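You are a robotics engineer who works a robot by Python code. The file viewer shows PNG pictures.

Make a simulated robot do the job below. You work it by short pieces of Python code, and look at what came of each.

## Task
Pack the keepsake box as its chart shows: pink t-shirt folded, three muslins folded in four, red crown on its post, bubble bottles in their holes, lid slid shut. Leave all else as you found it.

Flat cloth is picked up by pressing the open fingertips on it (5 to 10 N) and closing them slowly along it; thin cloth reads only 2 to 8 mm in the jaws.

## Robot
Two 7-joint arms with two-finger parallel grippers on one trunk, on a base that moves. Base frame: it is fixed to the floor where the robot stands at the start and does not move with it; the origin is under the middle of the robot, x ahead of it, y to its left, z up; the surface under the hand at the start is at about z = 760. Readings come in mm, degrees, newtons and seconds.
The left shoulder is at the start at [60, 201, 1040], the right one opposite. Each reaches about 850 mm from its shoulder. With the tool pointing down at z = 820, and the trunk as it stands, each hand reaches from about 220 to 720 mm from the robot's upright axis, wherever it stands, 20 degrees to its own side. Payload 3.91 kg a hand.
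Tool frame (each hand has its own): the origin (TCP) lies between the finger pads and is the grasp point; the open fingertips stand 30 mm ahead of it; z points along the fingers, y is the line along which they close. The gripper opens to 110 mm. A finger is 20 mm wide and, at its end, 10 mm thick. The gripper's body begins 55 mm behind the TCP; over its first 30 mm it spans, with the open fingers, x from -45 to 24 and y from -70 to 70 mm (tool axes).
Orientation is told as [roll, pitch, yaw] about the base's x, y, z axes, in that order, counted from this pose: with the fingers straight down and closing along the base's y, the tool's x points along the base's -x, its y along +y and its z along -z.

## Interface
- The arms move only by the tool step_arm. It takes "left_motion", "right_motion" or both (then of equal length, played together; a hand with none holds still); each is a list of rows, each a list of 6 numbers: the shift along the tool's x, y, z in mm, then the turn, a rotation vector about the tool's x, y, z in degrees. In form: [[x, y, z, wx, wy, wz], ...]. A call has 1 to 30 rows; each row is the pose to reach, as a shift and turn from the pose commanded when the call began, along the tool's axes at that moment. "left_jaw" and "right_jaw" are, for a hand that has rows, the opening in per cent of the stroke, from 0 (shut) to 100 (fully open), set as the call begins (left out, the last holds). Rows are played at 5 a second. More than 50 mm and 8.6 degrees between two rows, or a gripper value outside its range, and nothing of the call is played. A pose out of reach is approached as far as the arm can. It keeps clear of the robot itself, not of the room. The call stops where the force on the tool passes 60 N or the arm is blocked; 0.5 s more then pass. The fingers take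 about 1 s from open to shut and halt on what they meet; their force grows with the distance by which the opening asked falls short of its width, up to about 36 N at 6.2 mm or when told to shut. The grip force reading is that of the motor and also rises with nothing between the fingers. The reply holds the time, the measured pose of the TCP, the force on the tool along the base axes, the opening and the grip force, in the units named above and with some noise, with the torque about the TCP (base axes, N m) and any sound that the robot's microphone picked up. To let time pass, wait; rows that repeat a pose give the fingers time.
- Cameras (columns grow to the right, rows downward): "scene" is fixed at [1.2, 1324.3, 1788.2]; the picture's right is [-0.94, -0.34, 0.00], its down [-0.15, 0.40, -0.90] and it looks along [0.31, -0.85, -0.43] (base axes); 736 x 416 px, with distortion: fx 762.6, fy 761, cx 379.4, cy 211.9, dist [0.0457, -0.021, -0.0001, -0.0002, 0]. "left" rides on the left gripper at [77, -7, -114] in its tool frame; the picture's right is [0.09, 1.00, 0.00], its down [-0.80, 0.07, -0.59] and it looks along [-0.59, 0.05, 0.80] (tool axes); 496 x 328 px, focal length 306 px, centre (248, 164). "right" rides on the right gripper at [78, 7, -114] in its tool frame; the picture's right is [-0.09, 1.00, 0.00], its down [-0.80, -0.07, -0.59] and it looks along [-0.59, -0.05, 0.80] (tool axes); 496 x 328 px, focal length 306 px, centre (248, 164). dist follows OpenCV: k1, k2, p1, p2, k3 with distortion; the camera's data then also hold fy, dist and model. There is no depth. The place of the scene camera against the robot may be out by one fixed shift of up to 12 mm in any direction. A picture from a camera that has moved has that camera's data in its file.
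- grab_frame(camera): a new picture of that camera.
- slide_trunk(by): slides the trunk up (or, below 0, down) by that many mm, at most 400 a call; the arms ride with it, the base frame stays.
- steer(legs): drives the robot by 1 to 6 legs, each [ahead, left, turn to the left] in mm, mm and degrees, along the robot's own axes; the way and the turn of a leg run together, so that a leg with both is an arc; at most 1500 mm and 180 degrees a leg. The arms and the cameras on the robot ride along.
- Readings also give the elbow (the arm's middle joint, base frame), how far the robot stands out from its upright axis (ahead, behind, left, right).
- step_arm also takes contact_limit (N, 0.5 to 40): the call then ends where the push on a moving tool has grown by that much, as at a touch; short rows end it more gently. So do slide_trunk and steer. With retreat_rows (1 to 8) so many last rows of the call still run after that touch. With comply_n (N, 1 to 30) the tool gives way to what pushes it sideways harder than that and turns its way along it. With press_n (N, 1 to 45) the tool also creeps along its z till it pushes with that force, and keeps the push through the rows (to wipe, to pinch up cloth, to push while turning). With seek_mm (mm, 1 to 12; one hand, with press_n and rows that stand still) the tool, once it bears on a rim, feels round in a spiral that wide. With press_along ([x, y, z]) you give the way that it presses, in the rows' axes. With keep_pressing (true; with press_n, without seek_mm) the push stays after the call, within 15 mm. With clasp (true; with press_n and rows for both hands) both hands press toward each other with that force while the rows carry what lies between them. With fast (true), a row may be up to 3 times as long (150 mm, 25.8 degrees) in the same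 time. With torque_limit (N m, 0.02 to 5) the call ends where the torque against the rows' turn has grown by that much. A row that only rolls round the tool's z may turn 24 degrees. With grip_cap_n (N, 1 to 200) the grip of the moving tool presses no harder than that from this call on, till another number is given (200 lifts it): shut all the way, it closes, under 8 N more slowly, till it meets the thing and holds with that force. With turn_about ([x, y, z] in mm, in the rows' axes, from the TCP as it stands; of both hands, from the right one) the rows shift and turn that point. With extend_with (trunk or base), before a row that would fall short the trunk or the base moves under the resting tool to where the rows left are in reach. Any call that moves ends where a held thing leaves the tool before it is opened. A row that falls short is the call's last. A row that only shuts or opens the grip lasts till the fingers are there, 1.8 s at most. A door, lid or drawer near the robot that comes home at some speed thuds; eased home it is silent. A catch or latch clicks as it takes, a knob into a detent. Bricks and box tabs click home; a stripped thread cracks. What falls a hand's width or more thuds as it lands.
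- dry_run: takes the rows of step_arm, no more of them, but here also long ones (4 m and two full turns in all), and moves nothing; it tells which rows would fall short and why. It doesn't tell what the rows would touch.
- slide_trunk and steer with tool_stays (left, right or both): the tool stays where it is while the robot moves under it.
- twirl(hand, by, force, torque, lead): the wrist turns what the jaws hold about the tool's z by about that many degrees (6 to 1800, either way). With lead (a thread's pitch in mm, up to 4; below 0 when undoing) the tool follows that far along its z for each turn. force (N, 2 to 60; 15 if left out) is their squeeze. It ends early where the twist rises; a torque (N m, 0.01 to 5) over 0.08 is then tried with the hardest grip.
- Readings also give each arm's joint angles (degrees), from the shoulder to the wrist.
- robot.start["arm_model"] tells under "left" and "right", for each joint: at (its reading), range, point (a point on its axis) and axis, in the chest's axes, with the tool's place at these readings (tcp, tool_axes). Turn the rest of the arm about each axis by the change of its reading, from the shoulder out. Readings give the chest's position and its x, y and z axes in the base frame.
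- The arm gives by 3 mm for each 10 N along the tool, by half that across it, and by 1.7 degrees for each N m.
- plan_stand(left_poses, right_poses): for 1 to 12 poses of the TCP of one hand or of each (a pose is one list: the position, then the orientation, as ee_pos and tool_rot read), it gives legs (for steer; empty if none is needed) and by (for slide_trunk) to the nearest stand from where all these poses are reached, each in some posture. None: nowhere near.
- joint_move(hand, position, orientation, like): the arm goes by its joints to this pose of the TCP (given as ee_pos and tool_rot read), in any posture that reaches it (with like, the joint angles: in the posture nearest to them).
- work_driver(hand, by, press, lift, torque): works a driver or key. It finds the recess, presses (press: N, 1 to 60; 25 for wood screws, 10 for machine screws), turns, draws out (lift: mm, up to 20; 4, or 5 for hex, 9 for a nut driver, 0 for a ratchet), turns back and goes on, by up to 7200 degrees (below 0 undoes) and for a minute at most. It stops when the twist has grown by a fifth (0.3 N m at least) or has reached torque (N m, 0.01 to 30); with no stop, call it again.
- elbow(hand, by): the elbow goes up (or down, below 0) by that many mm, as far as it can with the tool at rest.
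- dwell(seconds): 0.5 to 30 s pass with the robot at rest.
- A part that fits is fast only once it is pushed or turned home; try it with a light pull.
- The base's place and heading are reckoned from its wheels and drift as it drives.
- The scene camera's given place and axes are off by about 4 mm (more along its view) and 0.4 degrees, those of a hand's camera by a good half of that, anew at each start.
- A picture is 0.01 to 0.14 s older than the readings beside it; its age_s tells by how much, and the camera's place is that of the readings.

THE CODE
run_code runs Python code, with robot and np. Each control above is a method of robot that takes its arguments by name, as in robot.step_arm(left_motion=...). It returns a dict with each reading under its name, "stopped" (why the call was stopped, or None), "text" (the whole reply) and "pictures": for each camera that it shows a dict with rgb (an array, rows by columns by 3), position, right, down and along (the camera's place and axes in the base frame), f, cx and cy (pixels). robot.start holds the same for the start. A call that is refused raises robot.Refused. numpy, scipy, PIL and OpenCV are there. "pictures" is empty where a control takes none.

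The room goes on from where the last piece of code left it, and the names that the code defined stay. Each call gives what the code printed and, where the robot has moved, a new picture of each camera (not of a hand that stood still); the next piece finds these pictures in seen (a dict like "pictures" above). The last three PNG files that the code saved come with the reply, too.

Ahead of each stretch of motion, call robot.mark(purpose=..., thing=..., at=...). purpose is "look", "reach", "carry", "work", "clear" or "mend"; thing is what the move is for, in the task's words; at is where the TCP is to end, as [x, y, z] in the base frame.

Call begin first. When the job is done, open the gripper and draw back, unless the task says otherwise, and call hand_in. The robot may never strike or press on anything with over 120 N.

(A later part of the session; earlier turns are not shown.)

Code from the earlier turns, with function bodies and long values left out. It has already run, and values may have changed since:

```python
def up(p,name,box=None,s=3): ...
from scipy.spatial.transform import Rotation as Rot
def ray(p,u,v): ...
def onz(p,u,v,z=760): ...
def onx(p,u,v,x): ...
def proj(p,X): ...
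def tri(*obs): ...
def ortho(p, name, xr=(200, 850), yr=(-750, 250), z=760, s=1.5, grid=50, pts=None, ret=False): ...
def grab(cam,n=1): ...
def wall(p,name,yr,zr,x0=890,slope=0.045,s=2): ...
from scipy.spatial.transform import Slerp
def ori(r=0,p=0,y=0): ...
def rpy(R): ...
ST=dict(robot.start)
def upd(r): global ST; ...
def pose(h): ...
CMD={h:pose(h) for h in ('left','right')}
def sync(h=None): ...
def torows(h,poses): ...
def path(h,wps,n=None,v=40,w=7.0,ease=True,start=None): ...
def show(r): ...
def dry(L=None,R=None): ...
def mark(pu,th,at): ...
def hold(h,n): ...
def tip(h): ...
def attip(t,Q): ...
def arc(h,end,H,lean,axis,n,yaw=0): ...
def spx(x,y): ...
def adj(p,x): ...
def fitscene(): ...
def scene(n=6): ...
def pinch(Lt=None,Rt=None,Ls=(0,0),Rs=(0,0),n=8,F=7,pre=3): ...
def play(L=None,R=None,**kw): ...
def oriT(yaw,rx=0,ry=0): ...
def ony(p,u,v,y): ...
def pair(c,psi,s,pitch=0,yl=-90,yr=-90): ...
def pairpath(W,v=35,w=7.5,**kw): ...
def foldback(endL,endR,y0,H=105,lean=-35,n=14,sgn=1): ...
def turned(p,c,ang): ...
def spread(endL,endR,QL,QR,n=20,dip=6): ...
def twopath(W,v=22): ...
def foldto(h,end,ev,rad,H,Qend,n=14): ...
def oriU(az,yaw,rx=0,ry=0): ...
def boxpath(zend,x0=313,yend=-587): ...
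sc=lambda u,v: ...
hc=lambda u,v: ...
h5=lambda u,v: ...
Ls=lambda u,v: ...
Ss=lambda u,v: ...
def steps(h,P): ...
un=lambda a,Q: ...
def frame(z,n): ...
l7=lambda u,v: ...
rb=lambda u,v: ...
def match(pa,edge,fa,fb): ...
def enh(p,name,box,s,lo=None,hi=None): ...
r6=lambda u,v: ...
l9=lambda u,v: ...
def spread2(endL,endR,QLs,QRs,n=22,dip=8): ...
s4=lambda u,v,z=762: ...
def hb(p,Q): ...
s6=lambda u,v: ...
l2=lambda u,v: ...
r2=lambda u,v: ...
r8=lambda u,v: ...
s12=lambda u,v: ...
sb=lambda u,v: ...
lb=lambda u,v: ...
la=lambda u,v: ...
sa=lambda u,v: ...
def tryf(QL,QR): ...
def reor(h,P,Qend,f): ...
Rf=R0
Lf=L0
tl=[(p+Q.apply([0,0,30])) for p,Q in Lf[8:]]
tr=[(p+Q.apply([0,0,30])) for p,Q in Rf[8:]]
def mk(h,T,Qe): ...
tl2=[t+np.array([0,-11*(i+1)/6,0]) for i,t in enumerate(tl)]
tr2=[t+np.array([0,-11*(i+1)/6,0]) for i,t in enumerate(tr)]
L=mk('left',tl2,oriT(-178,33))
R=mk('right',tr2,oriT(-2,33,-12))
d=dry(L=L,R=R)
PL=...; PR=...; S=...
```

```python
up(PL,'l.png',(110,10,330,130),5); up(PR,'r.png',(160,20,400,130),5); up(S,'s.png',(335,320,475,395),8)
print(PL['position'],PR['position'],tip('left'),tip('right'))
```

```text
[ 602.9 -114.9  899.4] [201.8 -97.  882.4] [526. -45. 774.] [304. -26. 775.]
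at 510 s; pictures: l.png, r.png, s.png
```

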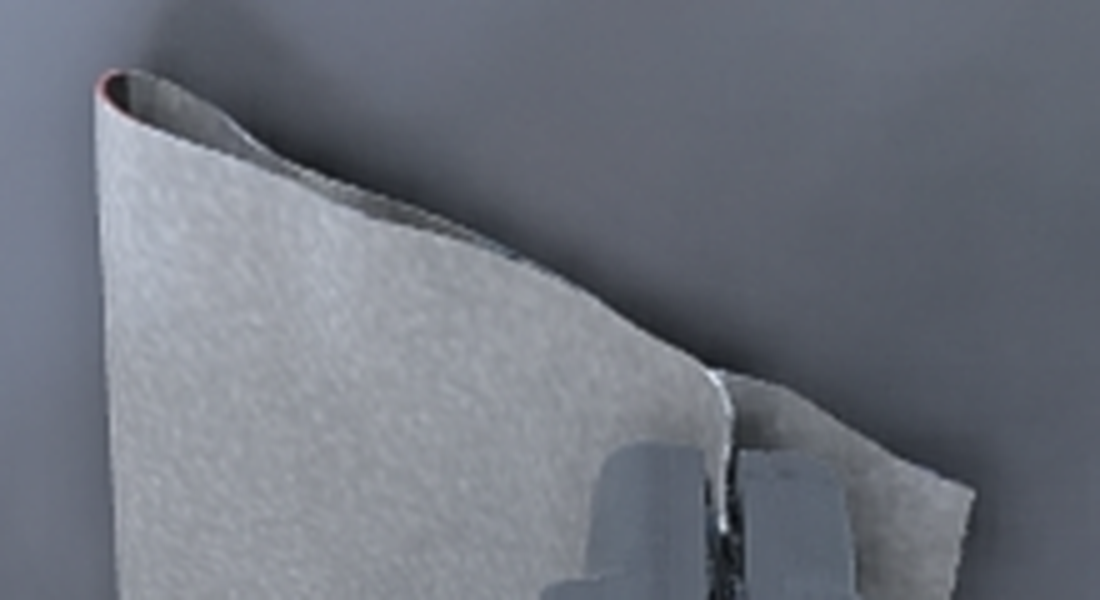

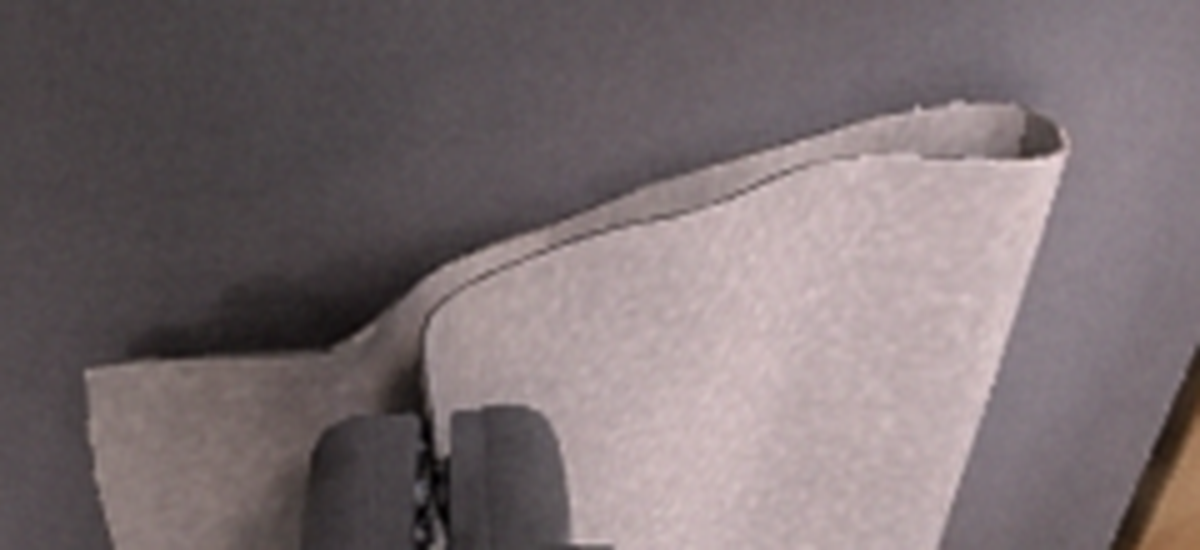

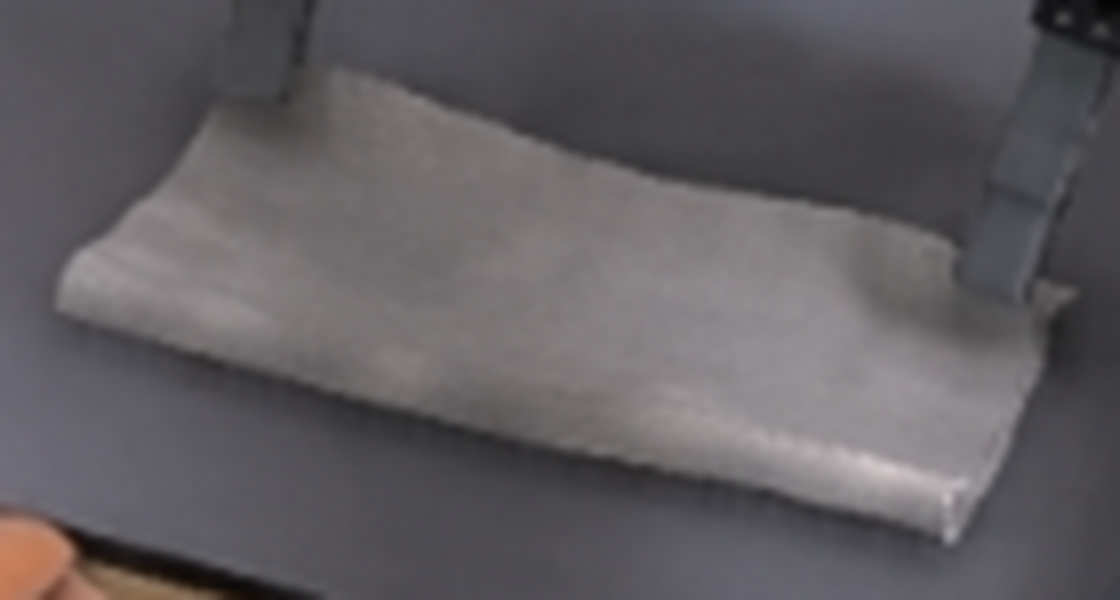

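```python
print(tri((PL,110+97/5,10+88/5),(S,335+65/8,320+270/8)), tri((PR,160+1068/5,20+145/5),(S,335+950/8,320+490/8)))
print(onz(PL,110+125/5,10+70/5,763),onz(PR,160+1015/5,20+103/5,763), onz(S,335+58/8,320+308/8,763), onz(S,335+950/8,320+542/8,763))
print('corners',onz(PL,110+975/5,10+490/5,765),onz(PR,160+85/5,20+370/5,765))
```

```text
(array([548.3,  48.5, 768.9]), [2.4, 2.4]) (array([289.2,  65.9, 775.2]), [0.7, 0.7])
[551.5  51.3 763. ] [290.5  70.7 763. ] [544.4  57.3 763. ] [286.6  72.1 763. ]
corners [539.9 -70.1 765. ] [280.8 -58.3 765. ]
at 510 s; pictures: none, as the robot has not moved
```

```python
import linecache
ks=sorted([int(k[4:]) for k in linecache.cache if k.startswith('code') and k[4:].isdigit()])
print(ks[0],ks[-1],len(ks))
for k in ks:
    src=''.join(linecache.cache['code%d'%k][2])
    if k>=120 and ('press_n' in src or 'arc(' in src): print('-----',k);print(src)
```

```text
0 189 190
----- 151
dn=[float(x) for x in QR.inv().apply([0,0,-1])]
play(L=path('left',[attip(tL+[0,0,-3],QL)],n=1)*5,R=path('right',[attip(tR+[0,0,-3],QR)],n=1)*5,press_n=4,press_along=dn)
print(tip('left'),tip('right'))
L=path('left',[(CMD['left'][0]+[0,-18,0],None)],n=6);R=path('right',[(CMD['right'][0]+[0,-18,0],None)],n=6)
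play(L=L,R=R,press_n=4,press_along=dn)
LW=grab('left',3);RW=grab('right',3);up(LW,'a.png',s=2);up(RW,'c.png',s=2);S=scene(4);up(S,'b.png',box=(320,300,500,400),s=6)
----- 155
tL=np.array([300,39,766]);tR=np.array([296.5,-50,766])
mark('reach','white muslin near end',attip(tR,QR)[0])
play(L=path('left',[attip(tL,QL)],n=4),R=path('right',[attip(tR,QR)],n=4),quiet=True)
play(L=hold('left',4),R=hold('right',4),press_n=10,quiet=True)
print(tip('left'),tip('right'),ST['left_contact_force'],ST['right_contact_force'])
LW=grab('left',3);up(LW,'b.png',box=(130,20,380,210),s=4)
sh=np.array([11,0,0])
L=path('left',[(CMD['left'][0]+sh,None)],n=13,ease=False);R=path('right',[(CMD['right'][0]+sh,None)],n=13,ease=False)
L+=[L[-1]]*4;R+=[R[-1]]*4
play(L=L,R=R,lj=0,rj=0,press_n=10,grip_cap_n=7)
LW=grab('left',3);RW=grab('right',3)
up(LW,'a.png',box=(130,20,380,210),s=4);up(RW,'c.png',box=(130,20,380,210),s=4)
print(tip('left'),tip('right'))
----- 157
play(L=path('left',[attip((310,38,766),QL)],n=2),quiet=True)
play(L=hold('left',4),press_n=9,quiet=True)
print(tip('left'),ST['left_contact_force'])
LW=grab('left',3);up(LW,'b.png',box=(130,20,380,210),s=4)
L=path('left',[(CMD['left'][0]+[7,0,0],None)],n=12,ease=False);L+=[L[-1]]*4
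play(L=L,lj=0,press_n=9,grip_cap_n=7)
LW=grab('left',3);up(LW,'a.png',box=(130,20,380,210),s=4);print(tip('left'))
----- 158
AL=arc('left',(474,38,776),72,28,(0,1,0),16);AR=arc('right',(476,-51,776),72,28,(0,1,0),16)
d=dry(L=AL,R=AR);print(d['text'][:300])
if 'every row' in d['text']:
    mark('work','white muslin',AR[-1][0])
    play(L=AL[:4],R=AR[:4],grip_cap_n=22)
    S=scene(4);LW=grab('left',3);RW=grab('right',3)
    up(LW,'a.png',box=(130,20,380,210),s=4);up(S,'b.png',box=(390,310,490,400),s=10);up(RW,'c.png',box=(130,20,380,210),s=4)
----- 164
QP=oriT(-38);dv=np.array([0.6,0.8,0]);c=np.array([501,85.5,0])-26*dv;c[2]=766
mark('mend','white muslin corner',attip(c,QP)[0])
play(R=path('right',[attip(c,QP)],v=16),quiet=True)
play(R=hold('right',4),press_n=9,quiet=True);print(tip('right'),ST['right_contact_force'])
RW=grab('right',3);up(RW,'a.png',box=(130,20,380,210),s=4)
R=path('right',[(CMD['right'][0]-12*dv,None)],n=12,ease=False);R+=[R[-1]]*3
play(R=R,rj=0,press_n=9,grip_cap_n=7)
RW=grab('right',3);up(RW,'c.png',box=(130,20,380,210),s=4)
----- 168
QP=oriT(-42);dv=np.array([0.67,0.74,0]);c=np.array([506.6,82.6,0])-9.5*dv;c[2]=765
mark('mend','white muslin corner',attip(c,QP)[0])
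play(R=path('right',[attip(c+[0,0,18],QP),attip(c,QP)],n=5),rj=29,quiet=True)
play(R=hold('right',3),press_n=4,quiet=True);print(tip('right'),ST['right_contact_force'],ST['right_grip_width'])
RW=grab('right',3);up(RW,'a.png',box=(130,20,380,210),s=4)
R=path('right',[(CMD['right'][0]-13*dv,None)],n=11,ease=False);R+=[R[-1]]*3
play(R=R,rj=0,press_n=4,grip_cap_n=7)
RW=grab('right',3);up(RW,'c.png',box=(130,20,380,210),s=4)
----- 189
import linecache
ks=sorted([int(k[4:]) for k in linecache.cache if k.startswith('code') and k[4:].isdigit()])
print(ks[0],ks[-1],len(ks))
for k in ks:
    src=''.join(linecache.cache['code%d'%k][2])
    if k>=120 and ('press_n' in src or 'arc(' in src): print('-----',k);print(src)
at 510 s; pictures: none, as the robot has not moved
```

```python
mark('work','white muslin',tuple((CMD['right'][0]+[-1,-6,0]).round()))
play(R=path('right',[(CMD['right'][0]+[-1,-6,0],None)],n=2),quiet=True)
mark('clear','white muslin',(526,-95,840))
tL=tip('left');tR=tip('right');QL=CMD['left'][1];QR=CMD['right'][1]
L=hold('left',2)+path('left',[attip(tL+[-1,-25,1],QL),attip(tL+[-3,-36,14],QL),attip(tL+[-5,-38,40],oriT(-176,28))],n=8)
R=hold('right',2)+path('right',[attip(tR+[-2,-31,1],QR),attip(tR+[-2,-42,14],QR),attip(tR+[0,-46,40],oriT(2,28,-10))],n=8)
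d=dry(L=L,R=R)
if 'every row' in d['text']:
    play(L=L,R=R,lj=13,rj=13)
    S=scene(4); up(S,'s.png',(335,320,475,395),8)
    PL=grab('left',3);PR=grab('right',3)
    ortho(PL,'ol.png',(400,580),(-100,100),764,4,20); ortho(PR,'or.png',(240,420),(-100,100),764,4,20)
```

```text
every row is in reach
t=513.9 stop=None
 l p=[520.8, -96.5, 839.9] rot=[-28.2, 2.1, -176.3] F=[0.6, -0.4, -0.4] w=15.0 g=0.0
 r p=[297.9, -91.7, 841.0] rot=[28.1, -11.2, 1.2] F=[-0.1, 0.1, -0.8] w=14.6 g=0.0
  left joints allow a turn about the tool's z of: [200.0, -140.0]
  right joints allow a turn about the tool's z of: [80.0, -330.0]
at 514 s; pictures: scene, right, left, s.png, ol.png, or.png
```

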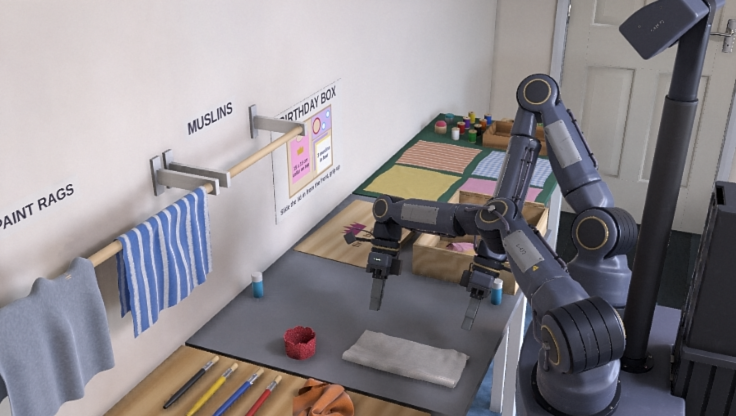

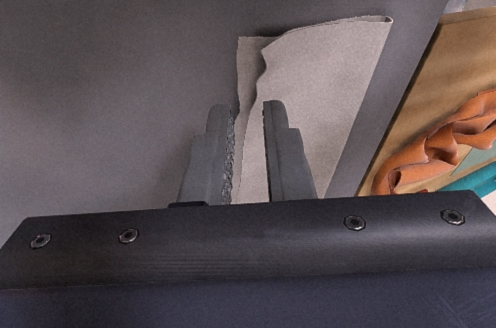

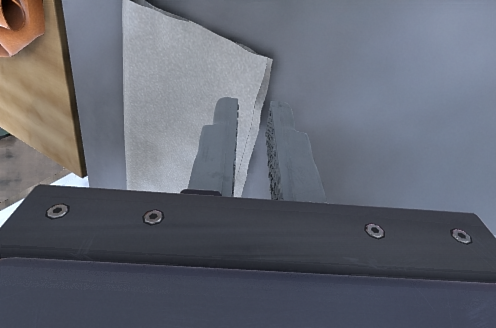

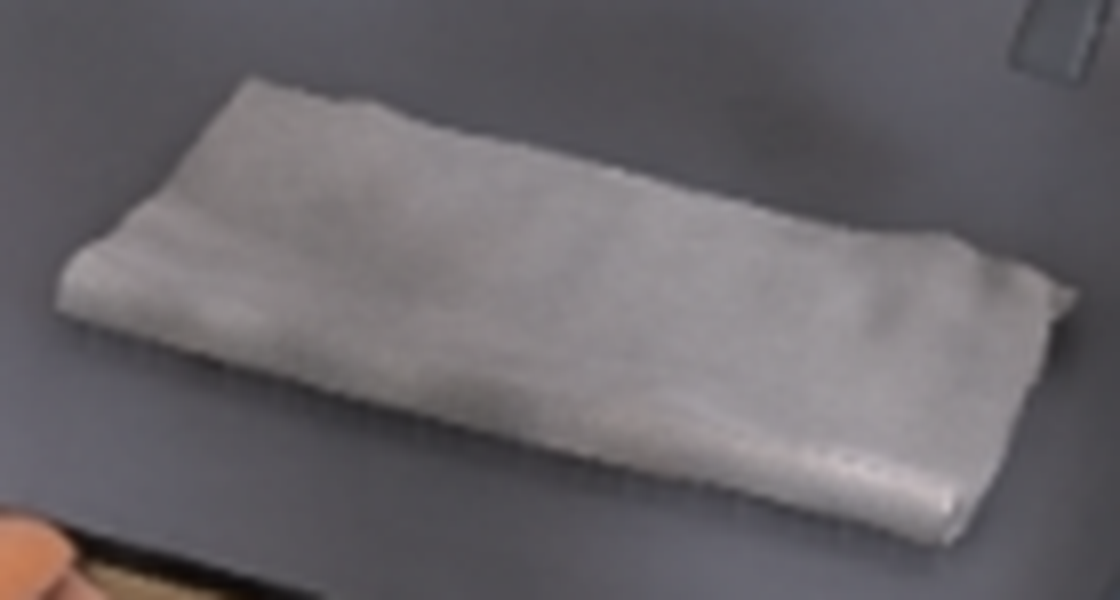

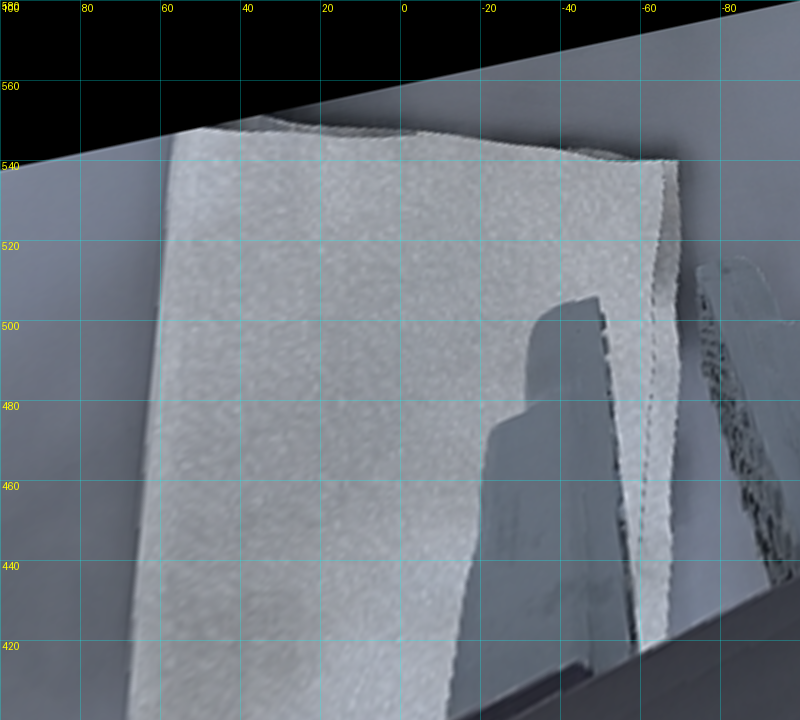

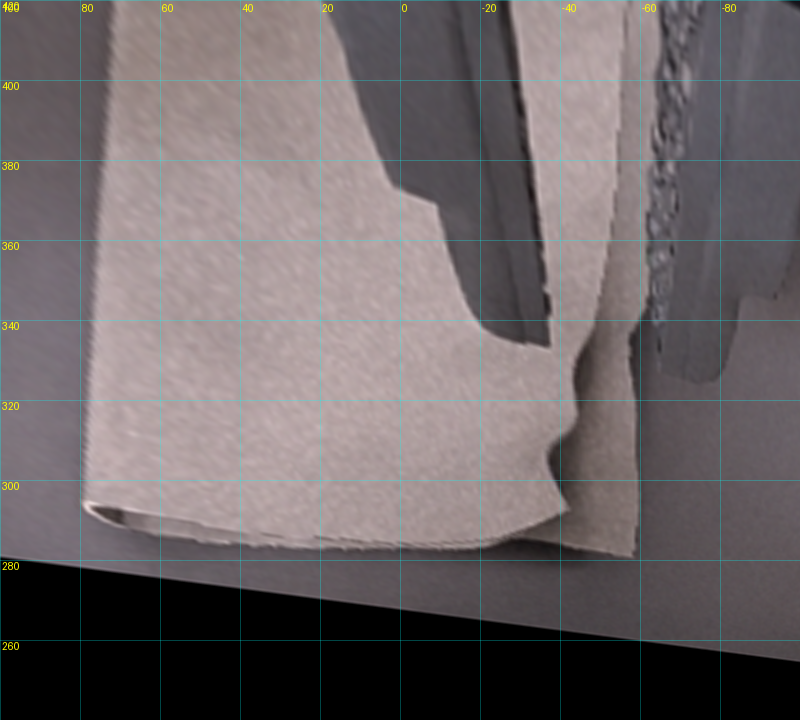

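```python
az=-3
QL=oriU(az,-90,-5);QR=oriU(az,90,6)
tL=np.array([299,53,792]);tR=np.array([298,-36,795])
L=path('left',[attip((490,-5,830),oriT(-160,14)),attip((400,80,835),oriT(-122,0)),attip((315,72,820),QL),attip(tL,QL)],n=19)
R=path('right',[attip((303,-74,825),oriT(30,20,-6)),attip((300,-55,820),oriT(75,9,-1)),attip(tR,QR)],n=19)
d=dry(L=L,R=R);print(steps('left',L),steps('right',R))
print([round(float(np.min(np.linalg.norm(hb(*a)[:,None]-hb(*b)[None],axis=2)))) for a,b in zip(L,R)])
print([round(float(np.min(np.hypot(hb(*a)[:,0]-642,hb(*a)[:,1]-59)+np.maximum(0,hb(*a)[:,2]-810)*3))) for a in L])
```

```text
every row is in reach
(np.float64(24.933485520004353), np.float64(5.422589990629789)) (np.float64(12.445152469231822), np.float64(4.741152785051047))
[134, 128, 123, 120, 117, 112, 108, 105, 103, 103, 103, 101, 89, 77, 67, 57, 45, 26, 16]
[405, 416, 426, 437, 442, 443, 446, 452, 460, 471, 485, 501, 506, 513, 519, 526, 534, 495, 466]
at 514 s; pictures: scene
```

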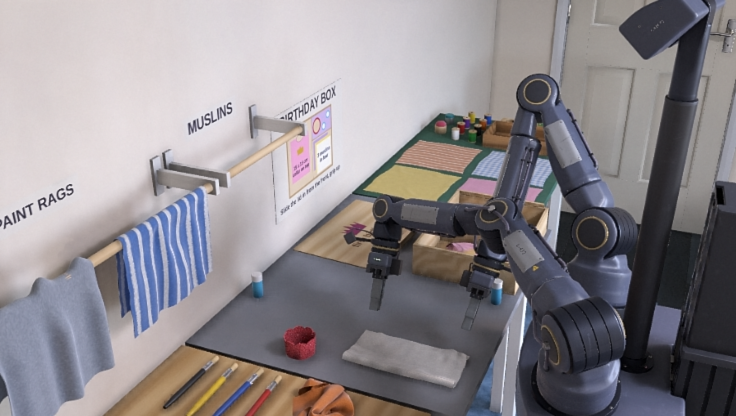

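```python
mark('reach','white muslin',tuple(attip((298,-36,766),QR)[0].round()))
r=play(L=L,R=R,lj=33,rj=40)
PL=grab('left',3);PR=grab('right',3)
up(PL,'a.png',(100,0,400,220),3);up(PR,'c.png',(100,0,400,220),3)
ortho(PL,'b.png',(250,380),(-80,60),764,6,10)
```

```text
t=518.8 stop=None
 l p=[298.5, 55.9, 822.1] rot=[0.1, -4.5, -92.8] F=[0.4, -0.1, 0.0] w=36.7 g=0.1
 r p=[297.4, -38.9, 825.6] rot=[0.2, -6.3, 87.2] F=[-0.2, 0.2, -0.6] w=43.9 g=0.0
  left joints allow a turn about the tool's z of: [160.0, 0.0]
  right joints allow a turn about the tool's z of: [0.0, -160.0]
at 519 s; pictures: scene, right, left, a.png, c.png, b.png
```

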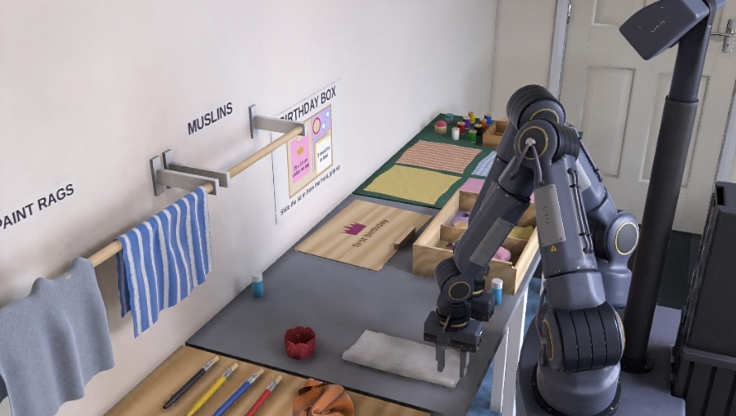

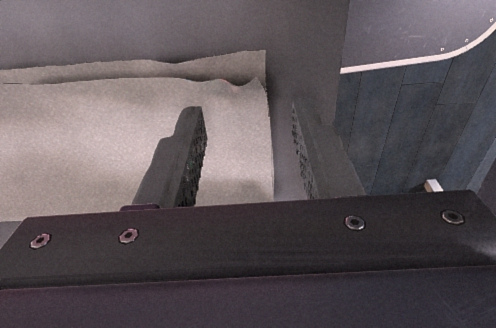

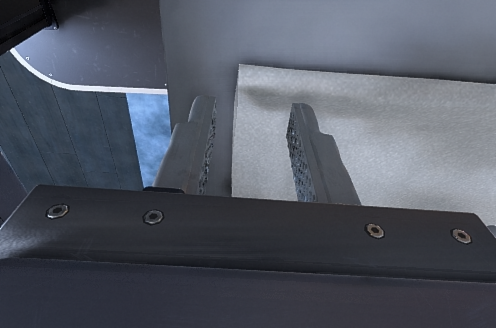

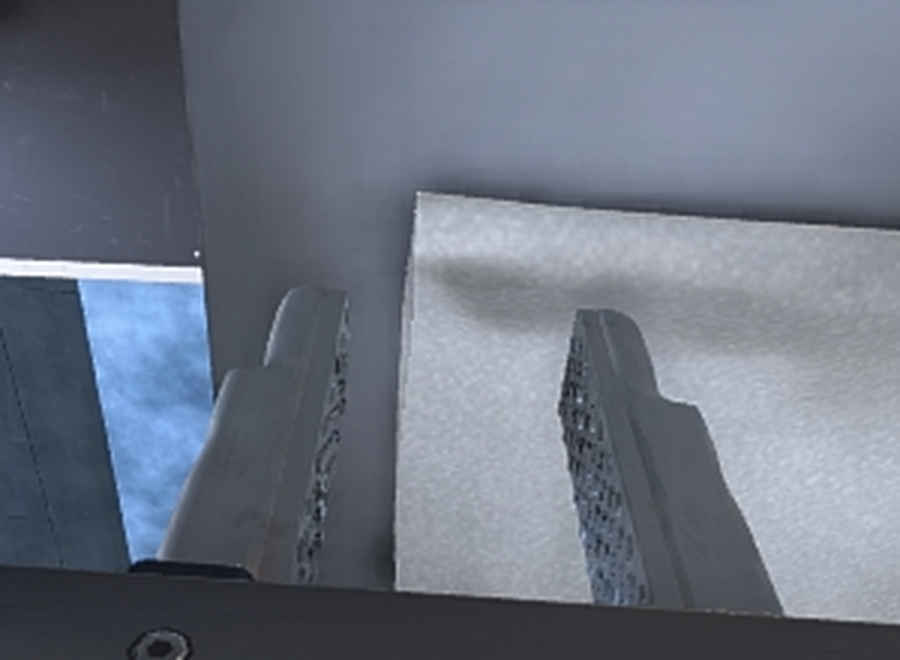

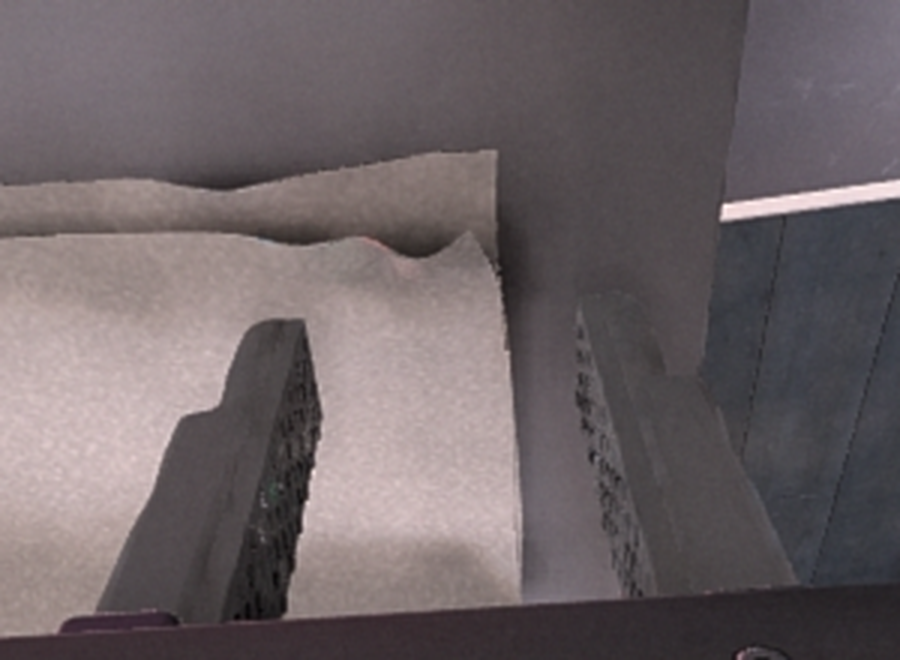

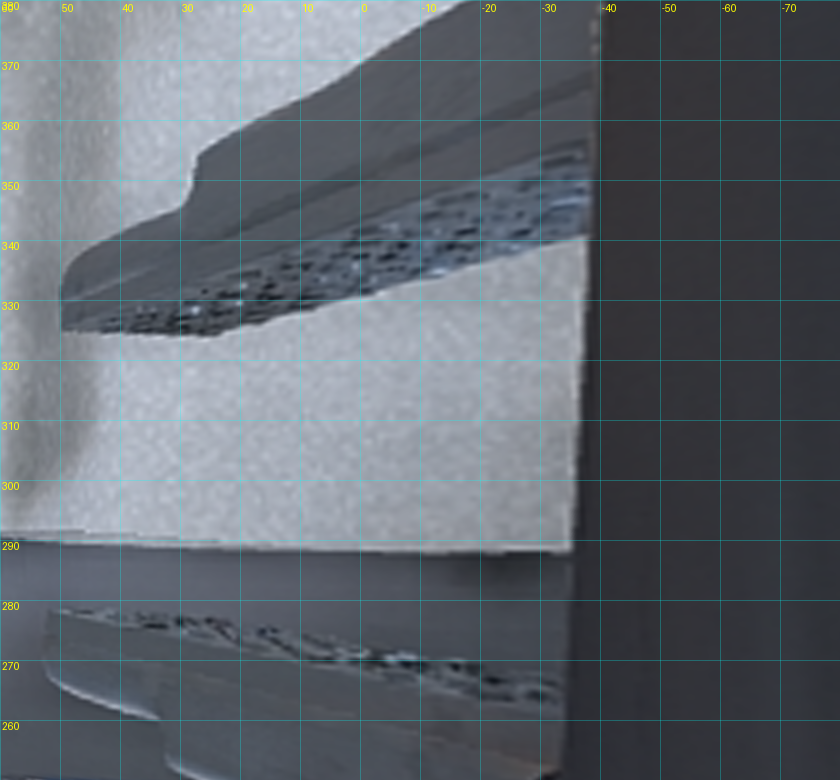

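```python
f=lambda P,u,v,z:onz(P,100+u/3-.33,v/3-.33,z).round(1)
print('R',f(PR,497,150,762),f(PR,497,250,765),f(PR,510,380,765),f(PR,522,550,763),'topcorner',f(PR,470,232,772),'top free edge',f(PR,200,235,764),f(PR,300,245,766))
print('L',f(PL,417,192,770),f(PL,405,300,763),f(PL,395,560,765))
print('fingers R',f(PR,303,320,795),f(PR,578,305,795),tip('right'),'L',f(PL,348,292,792),f(PL,577,310,792),tip('left'))
```

```text
R [283.4 -59.4 762. ] [285.4 -40.8 765. ] [285.7  -9.2 765. ] [287.4  47.5 763. ] topcorner [290.  -48.9 772. ] top free edge [342.5 -51.8 764. ] [323.3 -47.9 766. ]
L [292.1  75.5 770. ] [289.9  49.9 763. ] [288.1 -22.9 765. ]
fingers R [319.5 -48.6 795. ] [272.9 -44.8 795. ] [298. -36. 795.] L [281.4  67.1 792. ] [319.9  65.3 792. ] [299.  53. 792.]
at 519 s; pictures: none, as the robot has not moved
```

```python
tL=np.array([304,53,766]);tR=np.array([302.5,-35.5,766])
play(L=path('left',[attip(tL,QL)],n=4),R=path('right',[attip(tR,QR)],n=4),quiet=True)
mark('work','white muslin',tuple((CMD['right'][0]+[20,-1,-3]).round()))
play(L=hold('left',4),R=hold('right',4),press_n=9,quiet=True)
print(tip('left'),tip('right'),ST['left_contact_force'],ST['right_contact_force'])
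PR=grab('right',3);up(PR,'b.png',(130,20,380,210),4)
eu=np.array([0.9986,-0.052,0])
L=path('left',[(CMD['left'][0]+16*eu,None)],n=12,ease=False);R=path('right',[(CMD['right'][0]+20*eu,None)],n=14,ease=False)
L+=[L[-1]]*5;R+=[R[-1]]*3
play(L=L,R=R,lj=0,rj=0,press_n=9,grip_cap_n=7)
PL=grab('left',3);PR=grab('right',3)
up(PL,'a.png',(130,20,380,210),4);up(PR,'c.png',(130,20,380,210),4)
print(tip('left'),tip('right'))
```

```text
[303.9  53.4 761.5] [301.9 -34.1 762.3] [-0.7, -0.3, 8.5] [-1.5, -0.4, 12.3]
t=525.4 stop=None
 l p=[320.1, 54.3, 791.6] rot=[0.2, -4.6, -92.8] F=[-0.6, 0.2, 8.4] w=9.2 g=12.7
 r p=[322.1, -38.3, 792.3] rot=[-0.3, -6.1, 87.0] F=[-1.2, 0.3, 9.8] w=3.1 g=8.6
  left_mean force: [-0.39, -0.4, 9.08]
  right_mean force: [-1.63, 0.3, 10.88]
  left joints allow a turn about the tool's z of: [160.0, 0.0]
  right joints allow a turn about the tool's z of: [0.0, -160.0]
  the right forearm leant on something, up to 44 N
  hardest press of base, trunk or arm so far: 43 N
[320.1  51.9 761.7] [322.4 -35.1 762.5]
at 525 s; hardest press of base, trunk or arm so far: 43 N; pictures: scene, right, left, b.png, a.png, c.png
```

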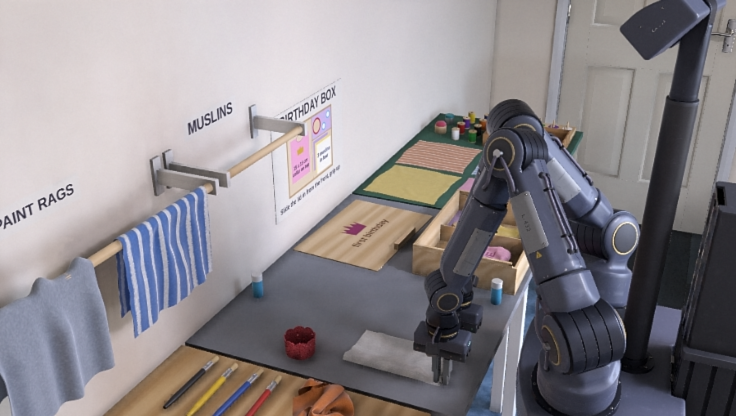

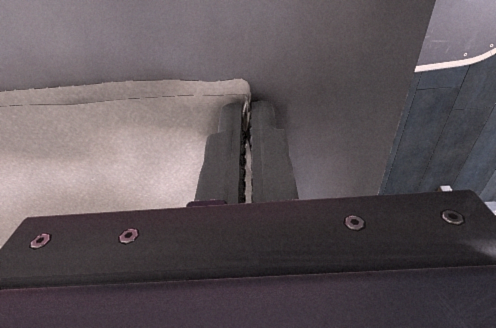

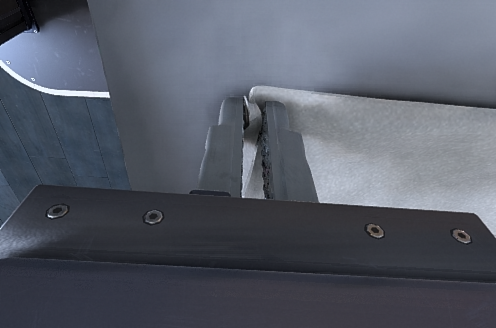

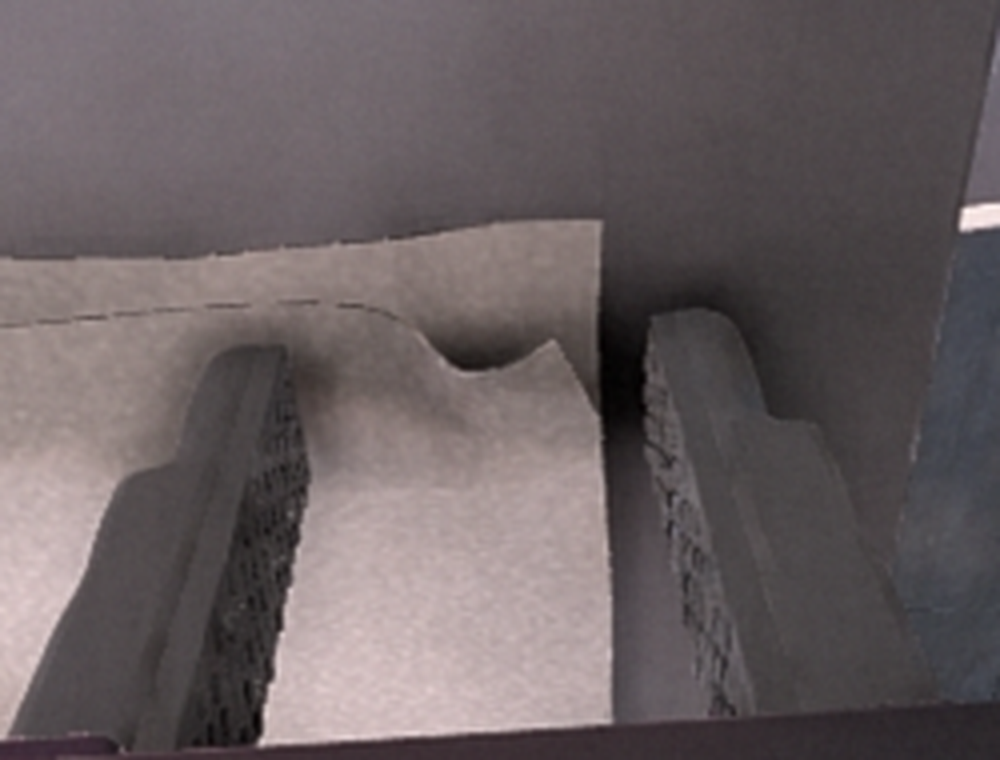

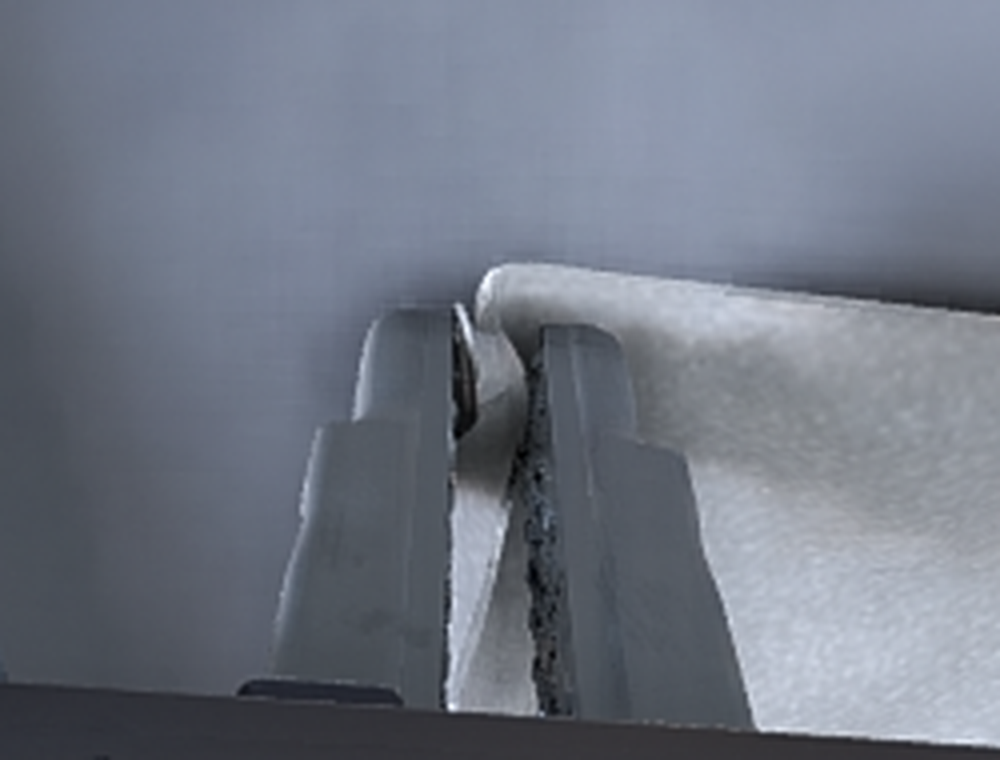

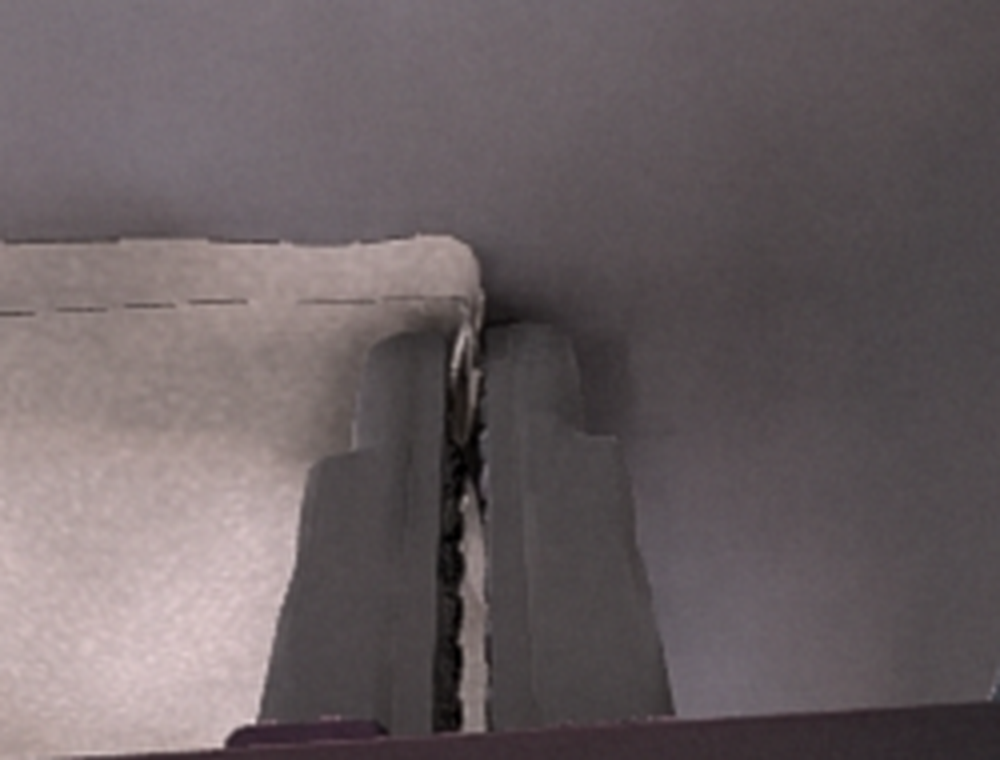

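```python
print({k:v for k,v in ST.items() if k not in('pictures','text')})
print(ST.get('text'))
S=scene(4);up(S,'s.png',(380,60,680,416),3)
import json
print(json.dumps(robot.start['arm_model'],default=lambda o:np.array(o).tolist())[:3000])
```

```text
{'stopped': None, 'clock': 525.4, 'left_ee_pos': [320.1, 54.3, 791.6], 'left_tool_rot': [0.2, -4.6, -92.8], 'left_contact_force': [-0.6, 0.2, 8.4], 'left_torque': [0.08, -0.02, -0.01], 'left_grip_width': 9.2, 'left_grasp_force': 12.7, 'left_joint angles': [-54.9, 60.4, -39.3, 123.3, -120.2, -24.0, 58.4], 'left_elbow': [229.0, 33.0, 1279.0], 'right_ee_pos': [322.1, -38.3, 792.3], 'right_tool_rot': [-0.3, -6.1, 87.0], 'right_contact_force': [-1.2, 0.3, 9.8], 'right_torque': [-0.1, -0.06, -0.01], 'right_grip_width': 3.1, 'right_grasp_force': 8.6, 'right_joint angles': [-46.1, 55.4, -26.8, 122.4, -141.8, -15.8, 84.1], 'right_elbow': [253.0, -79.0, 1289.0], 'trunk travel left (down, up)': [-484.0, 106.0], 'robot x, y, heading': [0.0, 1.4, -0.1], 'stands out': [380.0, 290.0, 300.0, 300.0], 'chest position': [-16.3, 0.0, 1042.2], 'chest axes': [[0.9999, 0.0, 0.0157], [0.0, 1.0, 0.0001], [-0.0157, -0.0001, 0.9999]], 'arm_model': {'left': {'at': [-43.5, 24.21, -3.56, 55.43, -14.48, 113.55, 35.89], 'range': [[-129.0, 129.0], [-84.0, 118.0], [-147.0, 147.0], [2.0, 152.0], [-164.0, 164.0], [-115.0, 115.0], [-172.0, 172.0]], 'point': [[73.5, 146.7, -154.6], [75.8, 201.9, -3.4], [107.4, 206.8, 92.8], [181.2, 218.2, 317.3], [256.4, 164.5, 355.0], [416.3, 50.3, 435.1], [414.3, 50.3, 365.2]], 'axis': [[0.0143, 0.3434, 0.9391], [0.6846, 0.6812, -0.2595], [-0.3119, -0.0481, -0.9489], [0.6423, 0.7253, -0.2479], [-0.7535, 0.5382, -0.3777], [0.5868, 0.8096, -0.017], [0.0292, -0.0002, 0.9996]], 'slides': [False, False, False, False, False, False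, False], 'tcp': [410.3, 50.3, 230.2], 'tool_axes': [[-0.9996, 0.001, 0.0292], [0.0011, 1.0, 0.0002], [-0.0292, 0.0002, -0.9996]]}, 'right': {'at': [-17.57, 4.98, -2.5, 70.06, -20.44, 109.85, 9.09], 'range': [[-129.0, 129.0], [-84.0, 118.0], [-147.0, 147.0], [2.0, 152.0], [-164.0, 164.0], [-115.0, 115.0], [-172.0, 172.0]], 'point': [[73.5, -145.8, -154.4], [75.8, -200.9, -3.2], [85.6, -233.0, 92.5], [108.6, -307.8, 315.7], [202.2, -293.0, 347.2], [401.1, -261.5, 413.9], [399.3, -261.8, 343.9]], 'axis': [[-0.0143, 0.3424, -0.9395], [-0.2968, 0.8957, 0.331], [0.0972, -0.3165, 0.9436], [-0.2551, 0.9085, 0.331], [0.9375, 0.1486, 0.3147], [-0.1564, 0.9877, -0.0006], [-0.0258, -0.0046, -0.9997]], 'slides': [False, False, False, False, False, False, False], 'tcp': [395.8, -262.4, 209.0], 'tool_axes': [[-0.9997, 0.0017, 0.0258], [0.0016, 1.0, -0.0047], [-0.0258, -0.0046, -0.9997]]}}, "right joints allow a turn about the tool's z of": [0.0, -160.0], "left joints allow a turn about the tool's z of": [160.0, 0.0], 'left_mean force': [-0.39, -0.4, 9.08], 'right_mean force': [-1.63, 0.3, 10.88], 'left hand out of reach, approached as far as the arm can': 'row 8 (row 8: the arm would meet the other arm; short by 4.0 mm and 1.0 degrees)', 'the right forearm leant on something, up to 44 N': '', 'hardest press of base, trunk or arm so far': '43 N'}
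clock: 525.4
left_ee_pos: [320.1, 54.3, 791.6]
left_tool_rot: [0.2, -4.6, -92.8]
left_contact_force: [-0.6, 0.2, 8.4]
left_mean force: [-0.39, -0.4, 9.08]
left_torque: [0.08, -0.02, -0.01]
left_grip_width: 9.2
left_grasp_force: 12.7
left_joint angles: [-54.9, 60.4, -39.3, 123.3, -120.2, -24.0, 58.4]
left_elbow: [229.0, 33.0, 1279.0]
right_ee_pos: [322.1, -38.3, 792.3]
right_tool_rot: [-0.3, -6.1, 87.0]
right_contact_force: [-1.2, 0.3, 9.8]
right_mean force: [-1.63, 0.3, 10.88]
right_torque: [-0.1, -0.06, -0.01]
right_grip_width: 3.1
right_grasp_force: 8.6
right_joint angles: [-46.1, 55.4, -26.8, 122.4, -141.8, -15.8, 84.1]
right_elbow: [253.0, -79.0, 1289.0]
left joints allow a turn about the tool's z of: [160.0, 0.0]
right joints allow a turn about the tool's z of: [0.0, -160.0]
the right forearm leant on something, up to 44 N
trunk travel left (down, up): [-484.0, 106.0]
robot x, y, heading: [0.0, 1.4, -0.1]
stands out: [380.0, 290.0, 300.0, 300.0]
chest position: [-16.3, 0.0, 1042.2]
chest axes: [[0.9999, 0.0, 0.0157], [0.0, 1.0, 0.0001], [-0.0157, -0.0001, 0.9999]]
hardest press of base, trunk or arm so far: 43 N
{"left": {"at": [-43.5, 24.21, -3.56, 55.43, -14.48, 113.55, 35.89], "range": [[-129.0, 129.0], [-84.0, 118.0], [-147.0, 147.0], [2.0, 152.0], [-164.0, 164.0], [-115.0, 115.0], [-172.0, 172.0]], "point": [[73.5, 146.7, -154.6], [75.8, 201.9, -3.4], [107.4, 206.8, 92.8], [181.2, 218.2, 317.3], [256.4, 164.5, 355.0], [416.3, 50.3, 435.1], [414.3, 50.3, 365.2]], "axis": [[0.0143, 0.3434, 0.9391], [0.6846, 0.6812, -0.2595], [-0.3119, -0.0481, -0.9489], [0.6423, 0.7253, -0.2479], [-0.7535, 0.5382, -0.3777], [0.5868, 0.8096, -0.017], [0.0292, -0.0002, 0.9996]], "slides": [false, false, false, false, false, false, false], "tcp": [410.3, 50.3, 230.2], "tool_axes": [[-0.9996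, 0.001, 0.0292], [0.0011, 1.0, 0.0002], [-0.0292, 0.0002, -0.9996]]}, "right": {"at": [-17.57, 4.98, -2.5, 70.06, -20.44, 109.85, 9.09], "range": [[-129.0, 129.0], [-84.0, 118.0], [-147.0, 147.0], [2.0, 152.0], [-164.0, 164.0], [-115.0, 115.0], [-172.0, 172.0]], "point": [[73.5, -145.8, -154.4], [75.8, -200.9, -3.2], [85.6, -233.0, 92.5], [108.6, -307.8, 315.7], [202.2, -293.0, 347.2], [401.1, -261.5, 413.9], [399.3, -261.8, 343.9]], "axis": [[-0.0143, 0.3424, -0.9395], [-0.2968, 0.8957, 0.331], [0.0972, -0.3165, 0.9436], [-0.2551, 0.9085, 0.331], [0.9375, 0.1486, 0.3147], [-0.1564, 0.9877, -0.0006], [-0.0258, -0.0046, -0.9997]], "slides": [false, false, false, false, false, false, false], "tcp": [395.8, -262.4, 209.0], "tool_axes": [[-0.9997, 0.0017, 0.0258], [0.0016, 1.0, -0.0047], [-0.0258, -0.0046, -0.9997]]}}
at 525 s; hardest press of base, trunk or arm so far: 43 N; pictures: s.png
```

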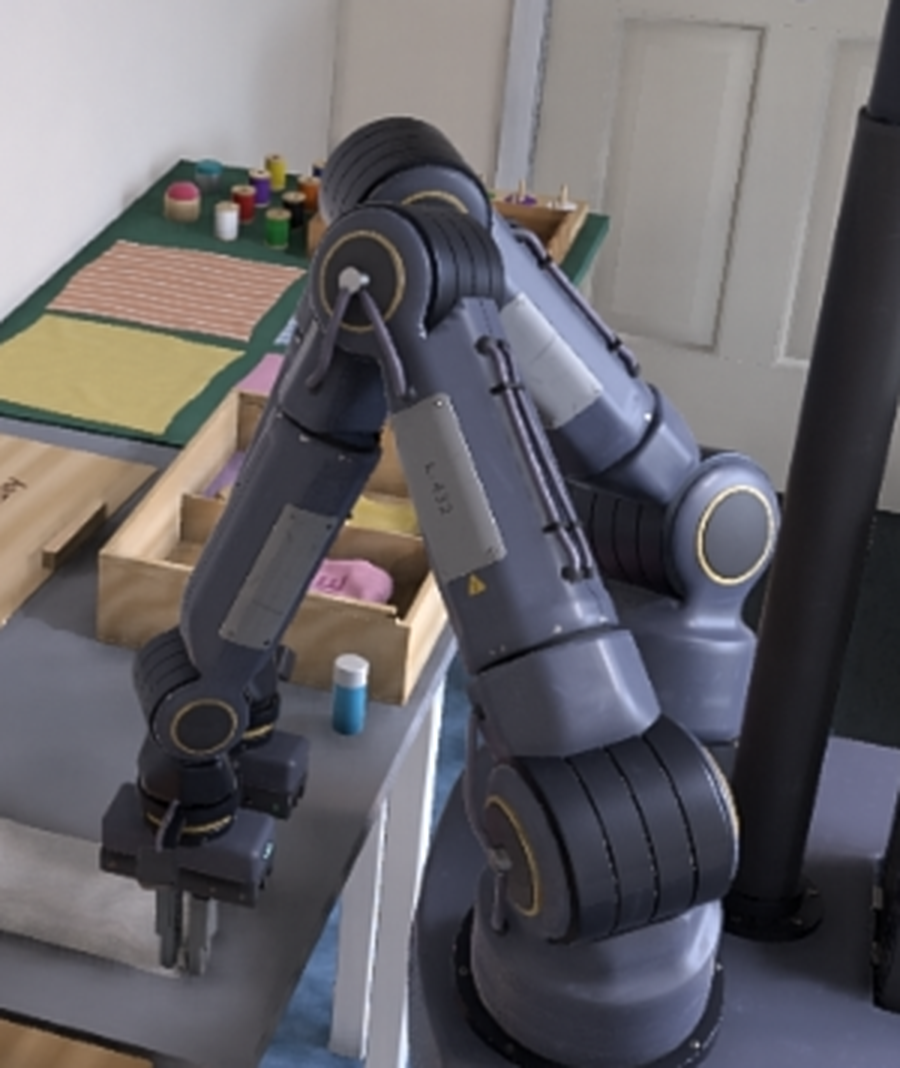

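```python
mark('mend','white muslin',tuple(pose('left')[0]))
r=robot.elbow(hand='left',by=25);upd(r);print(r['text'])
```

```text
clock: 525.9
left_ee_pos: [320.1, 54.3, 791.6]
left_tool_rot: [0.2, -4.6, -92.8]
left_contact_force: [-0.6, 0.1, 8.2]
left_torque: [0.07, -0.04, -0.01]
left_grip_width: 9.2
left_grasp_force: 12.9
left_joint angles: [-54.9, 60.4, -39.3, 123.3, -120.2, -24.0, 58.4]
left_elbow: [229.0, 33.0, 1279.0]
left hand out of reach, approached as far as the arm can: row 1
right_ee_pos: [322.1, -38.3, 792.3]
right_tool_rot: [-0.3, -6.1, 87.0]
right_contact_force: [-1.2, 0.2, 9.9]
right_torque: [-0.08, -0.07, 0.0]
right_grip_width: 3.1
right_grasp_force: 8.1
right_joint angles: [-46.1, 55.4, -26.8, 122.4, -141.8, -15.8, 84.1]
right_elbow: [253.0, -79.0, 1289.0]
the right forearm leant on something, up to 5 N
trunk travel left (down, up): [-484.0, 106.0]
robot x, y, heading: [0.0, 1.4, -0.1]
stands out: [380.0, 290.0, 300.0, 300.0]
chest position: [-16.3, -0.1, 1042.2]
chest axes: [[0.9999, 0.0, 0.0157], [0.0, 1.0, 0.0001], [-0.0157, -0.0001, 0.9999]]
hardest press of base, trunk or arm so far: 43 N
at 526 s; hardest press of base, trunk or arm so far: 43 N; pictures: scene
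```

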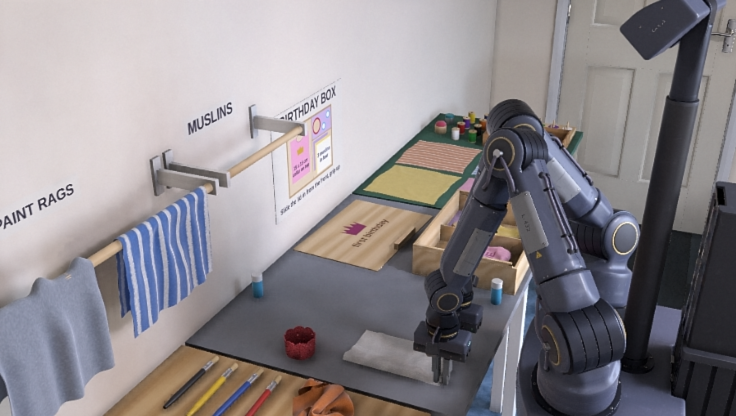

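```python
tl_=tip('left');tr_=tip('right');print(tl_,tr_,CMD['left'][0],CMD['right'][0])
QL2=oriU(az,-90,-11);QR2=oriU(az,90,12)
L1=path('left',[attip(tl_+[0,0,2.5],QL2)],n=4);R1=path('right',[attip(tr_+[0,0,2.5],QR2)],n=4)
d=dry(L=L1,R=R1);d=dry(R=R1);d=dry(L=L1)
```

```text
[320.1  51.9 761.7] [322.4 -35.1 762.5] [320.1  54.3 791.6] [322.1 -38.3 792.3]
every row is in reach
every row is in reach
every row is in reach
at 526 s; hardest press of base, trunk or arm so far: 43 N; pictures: scene
```

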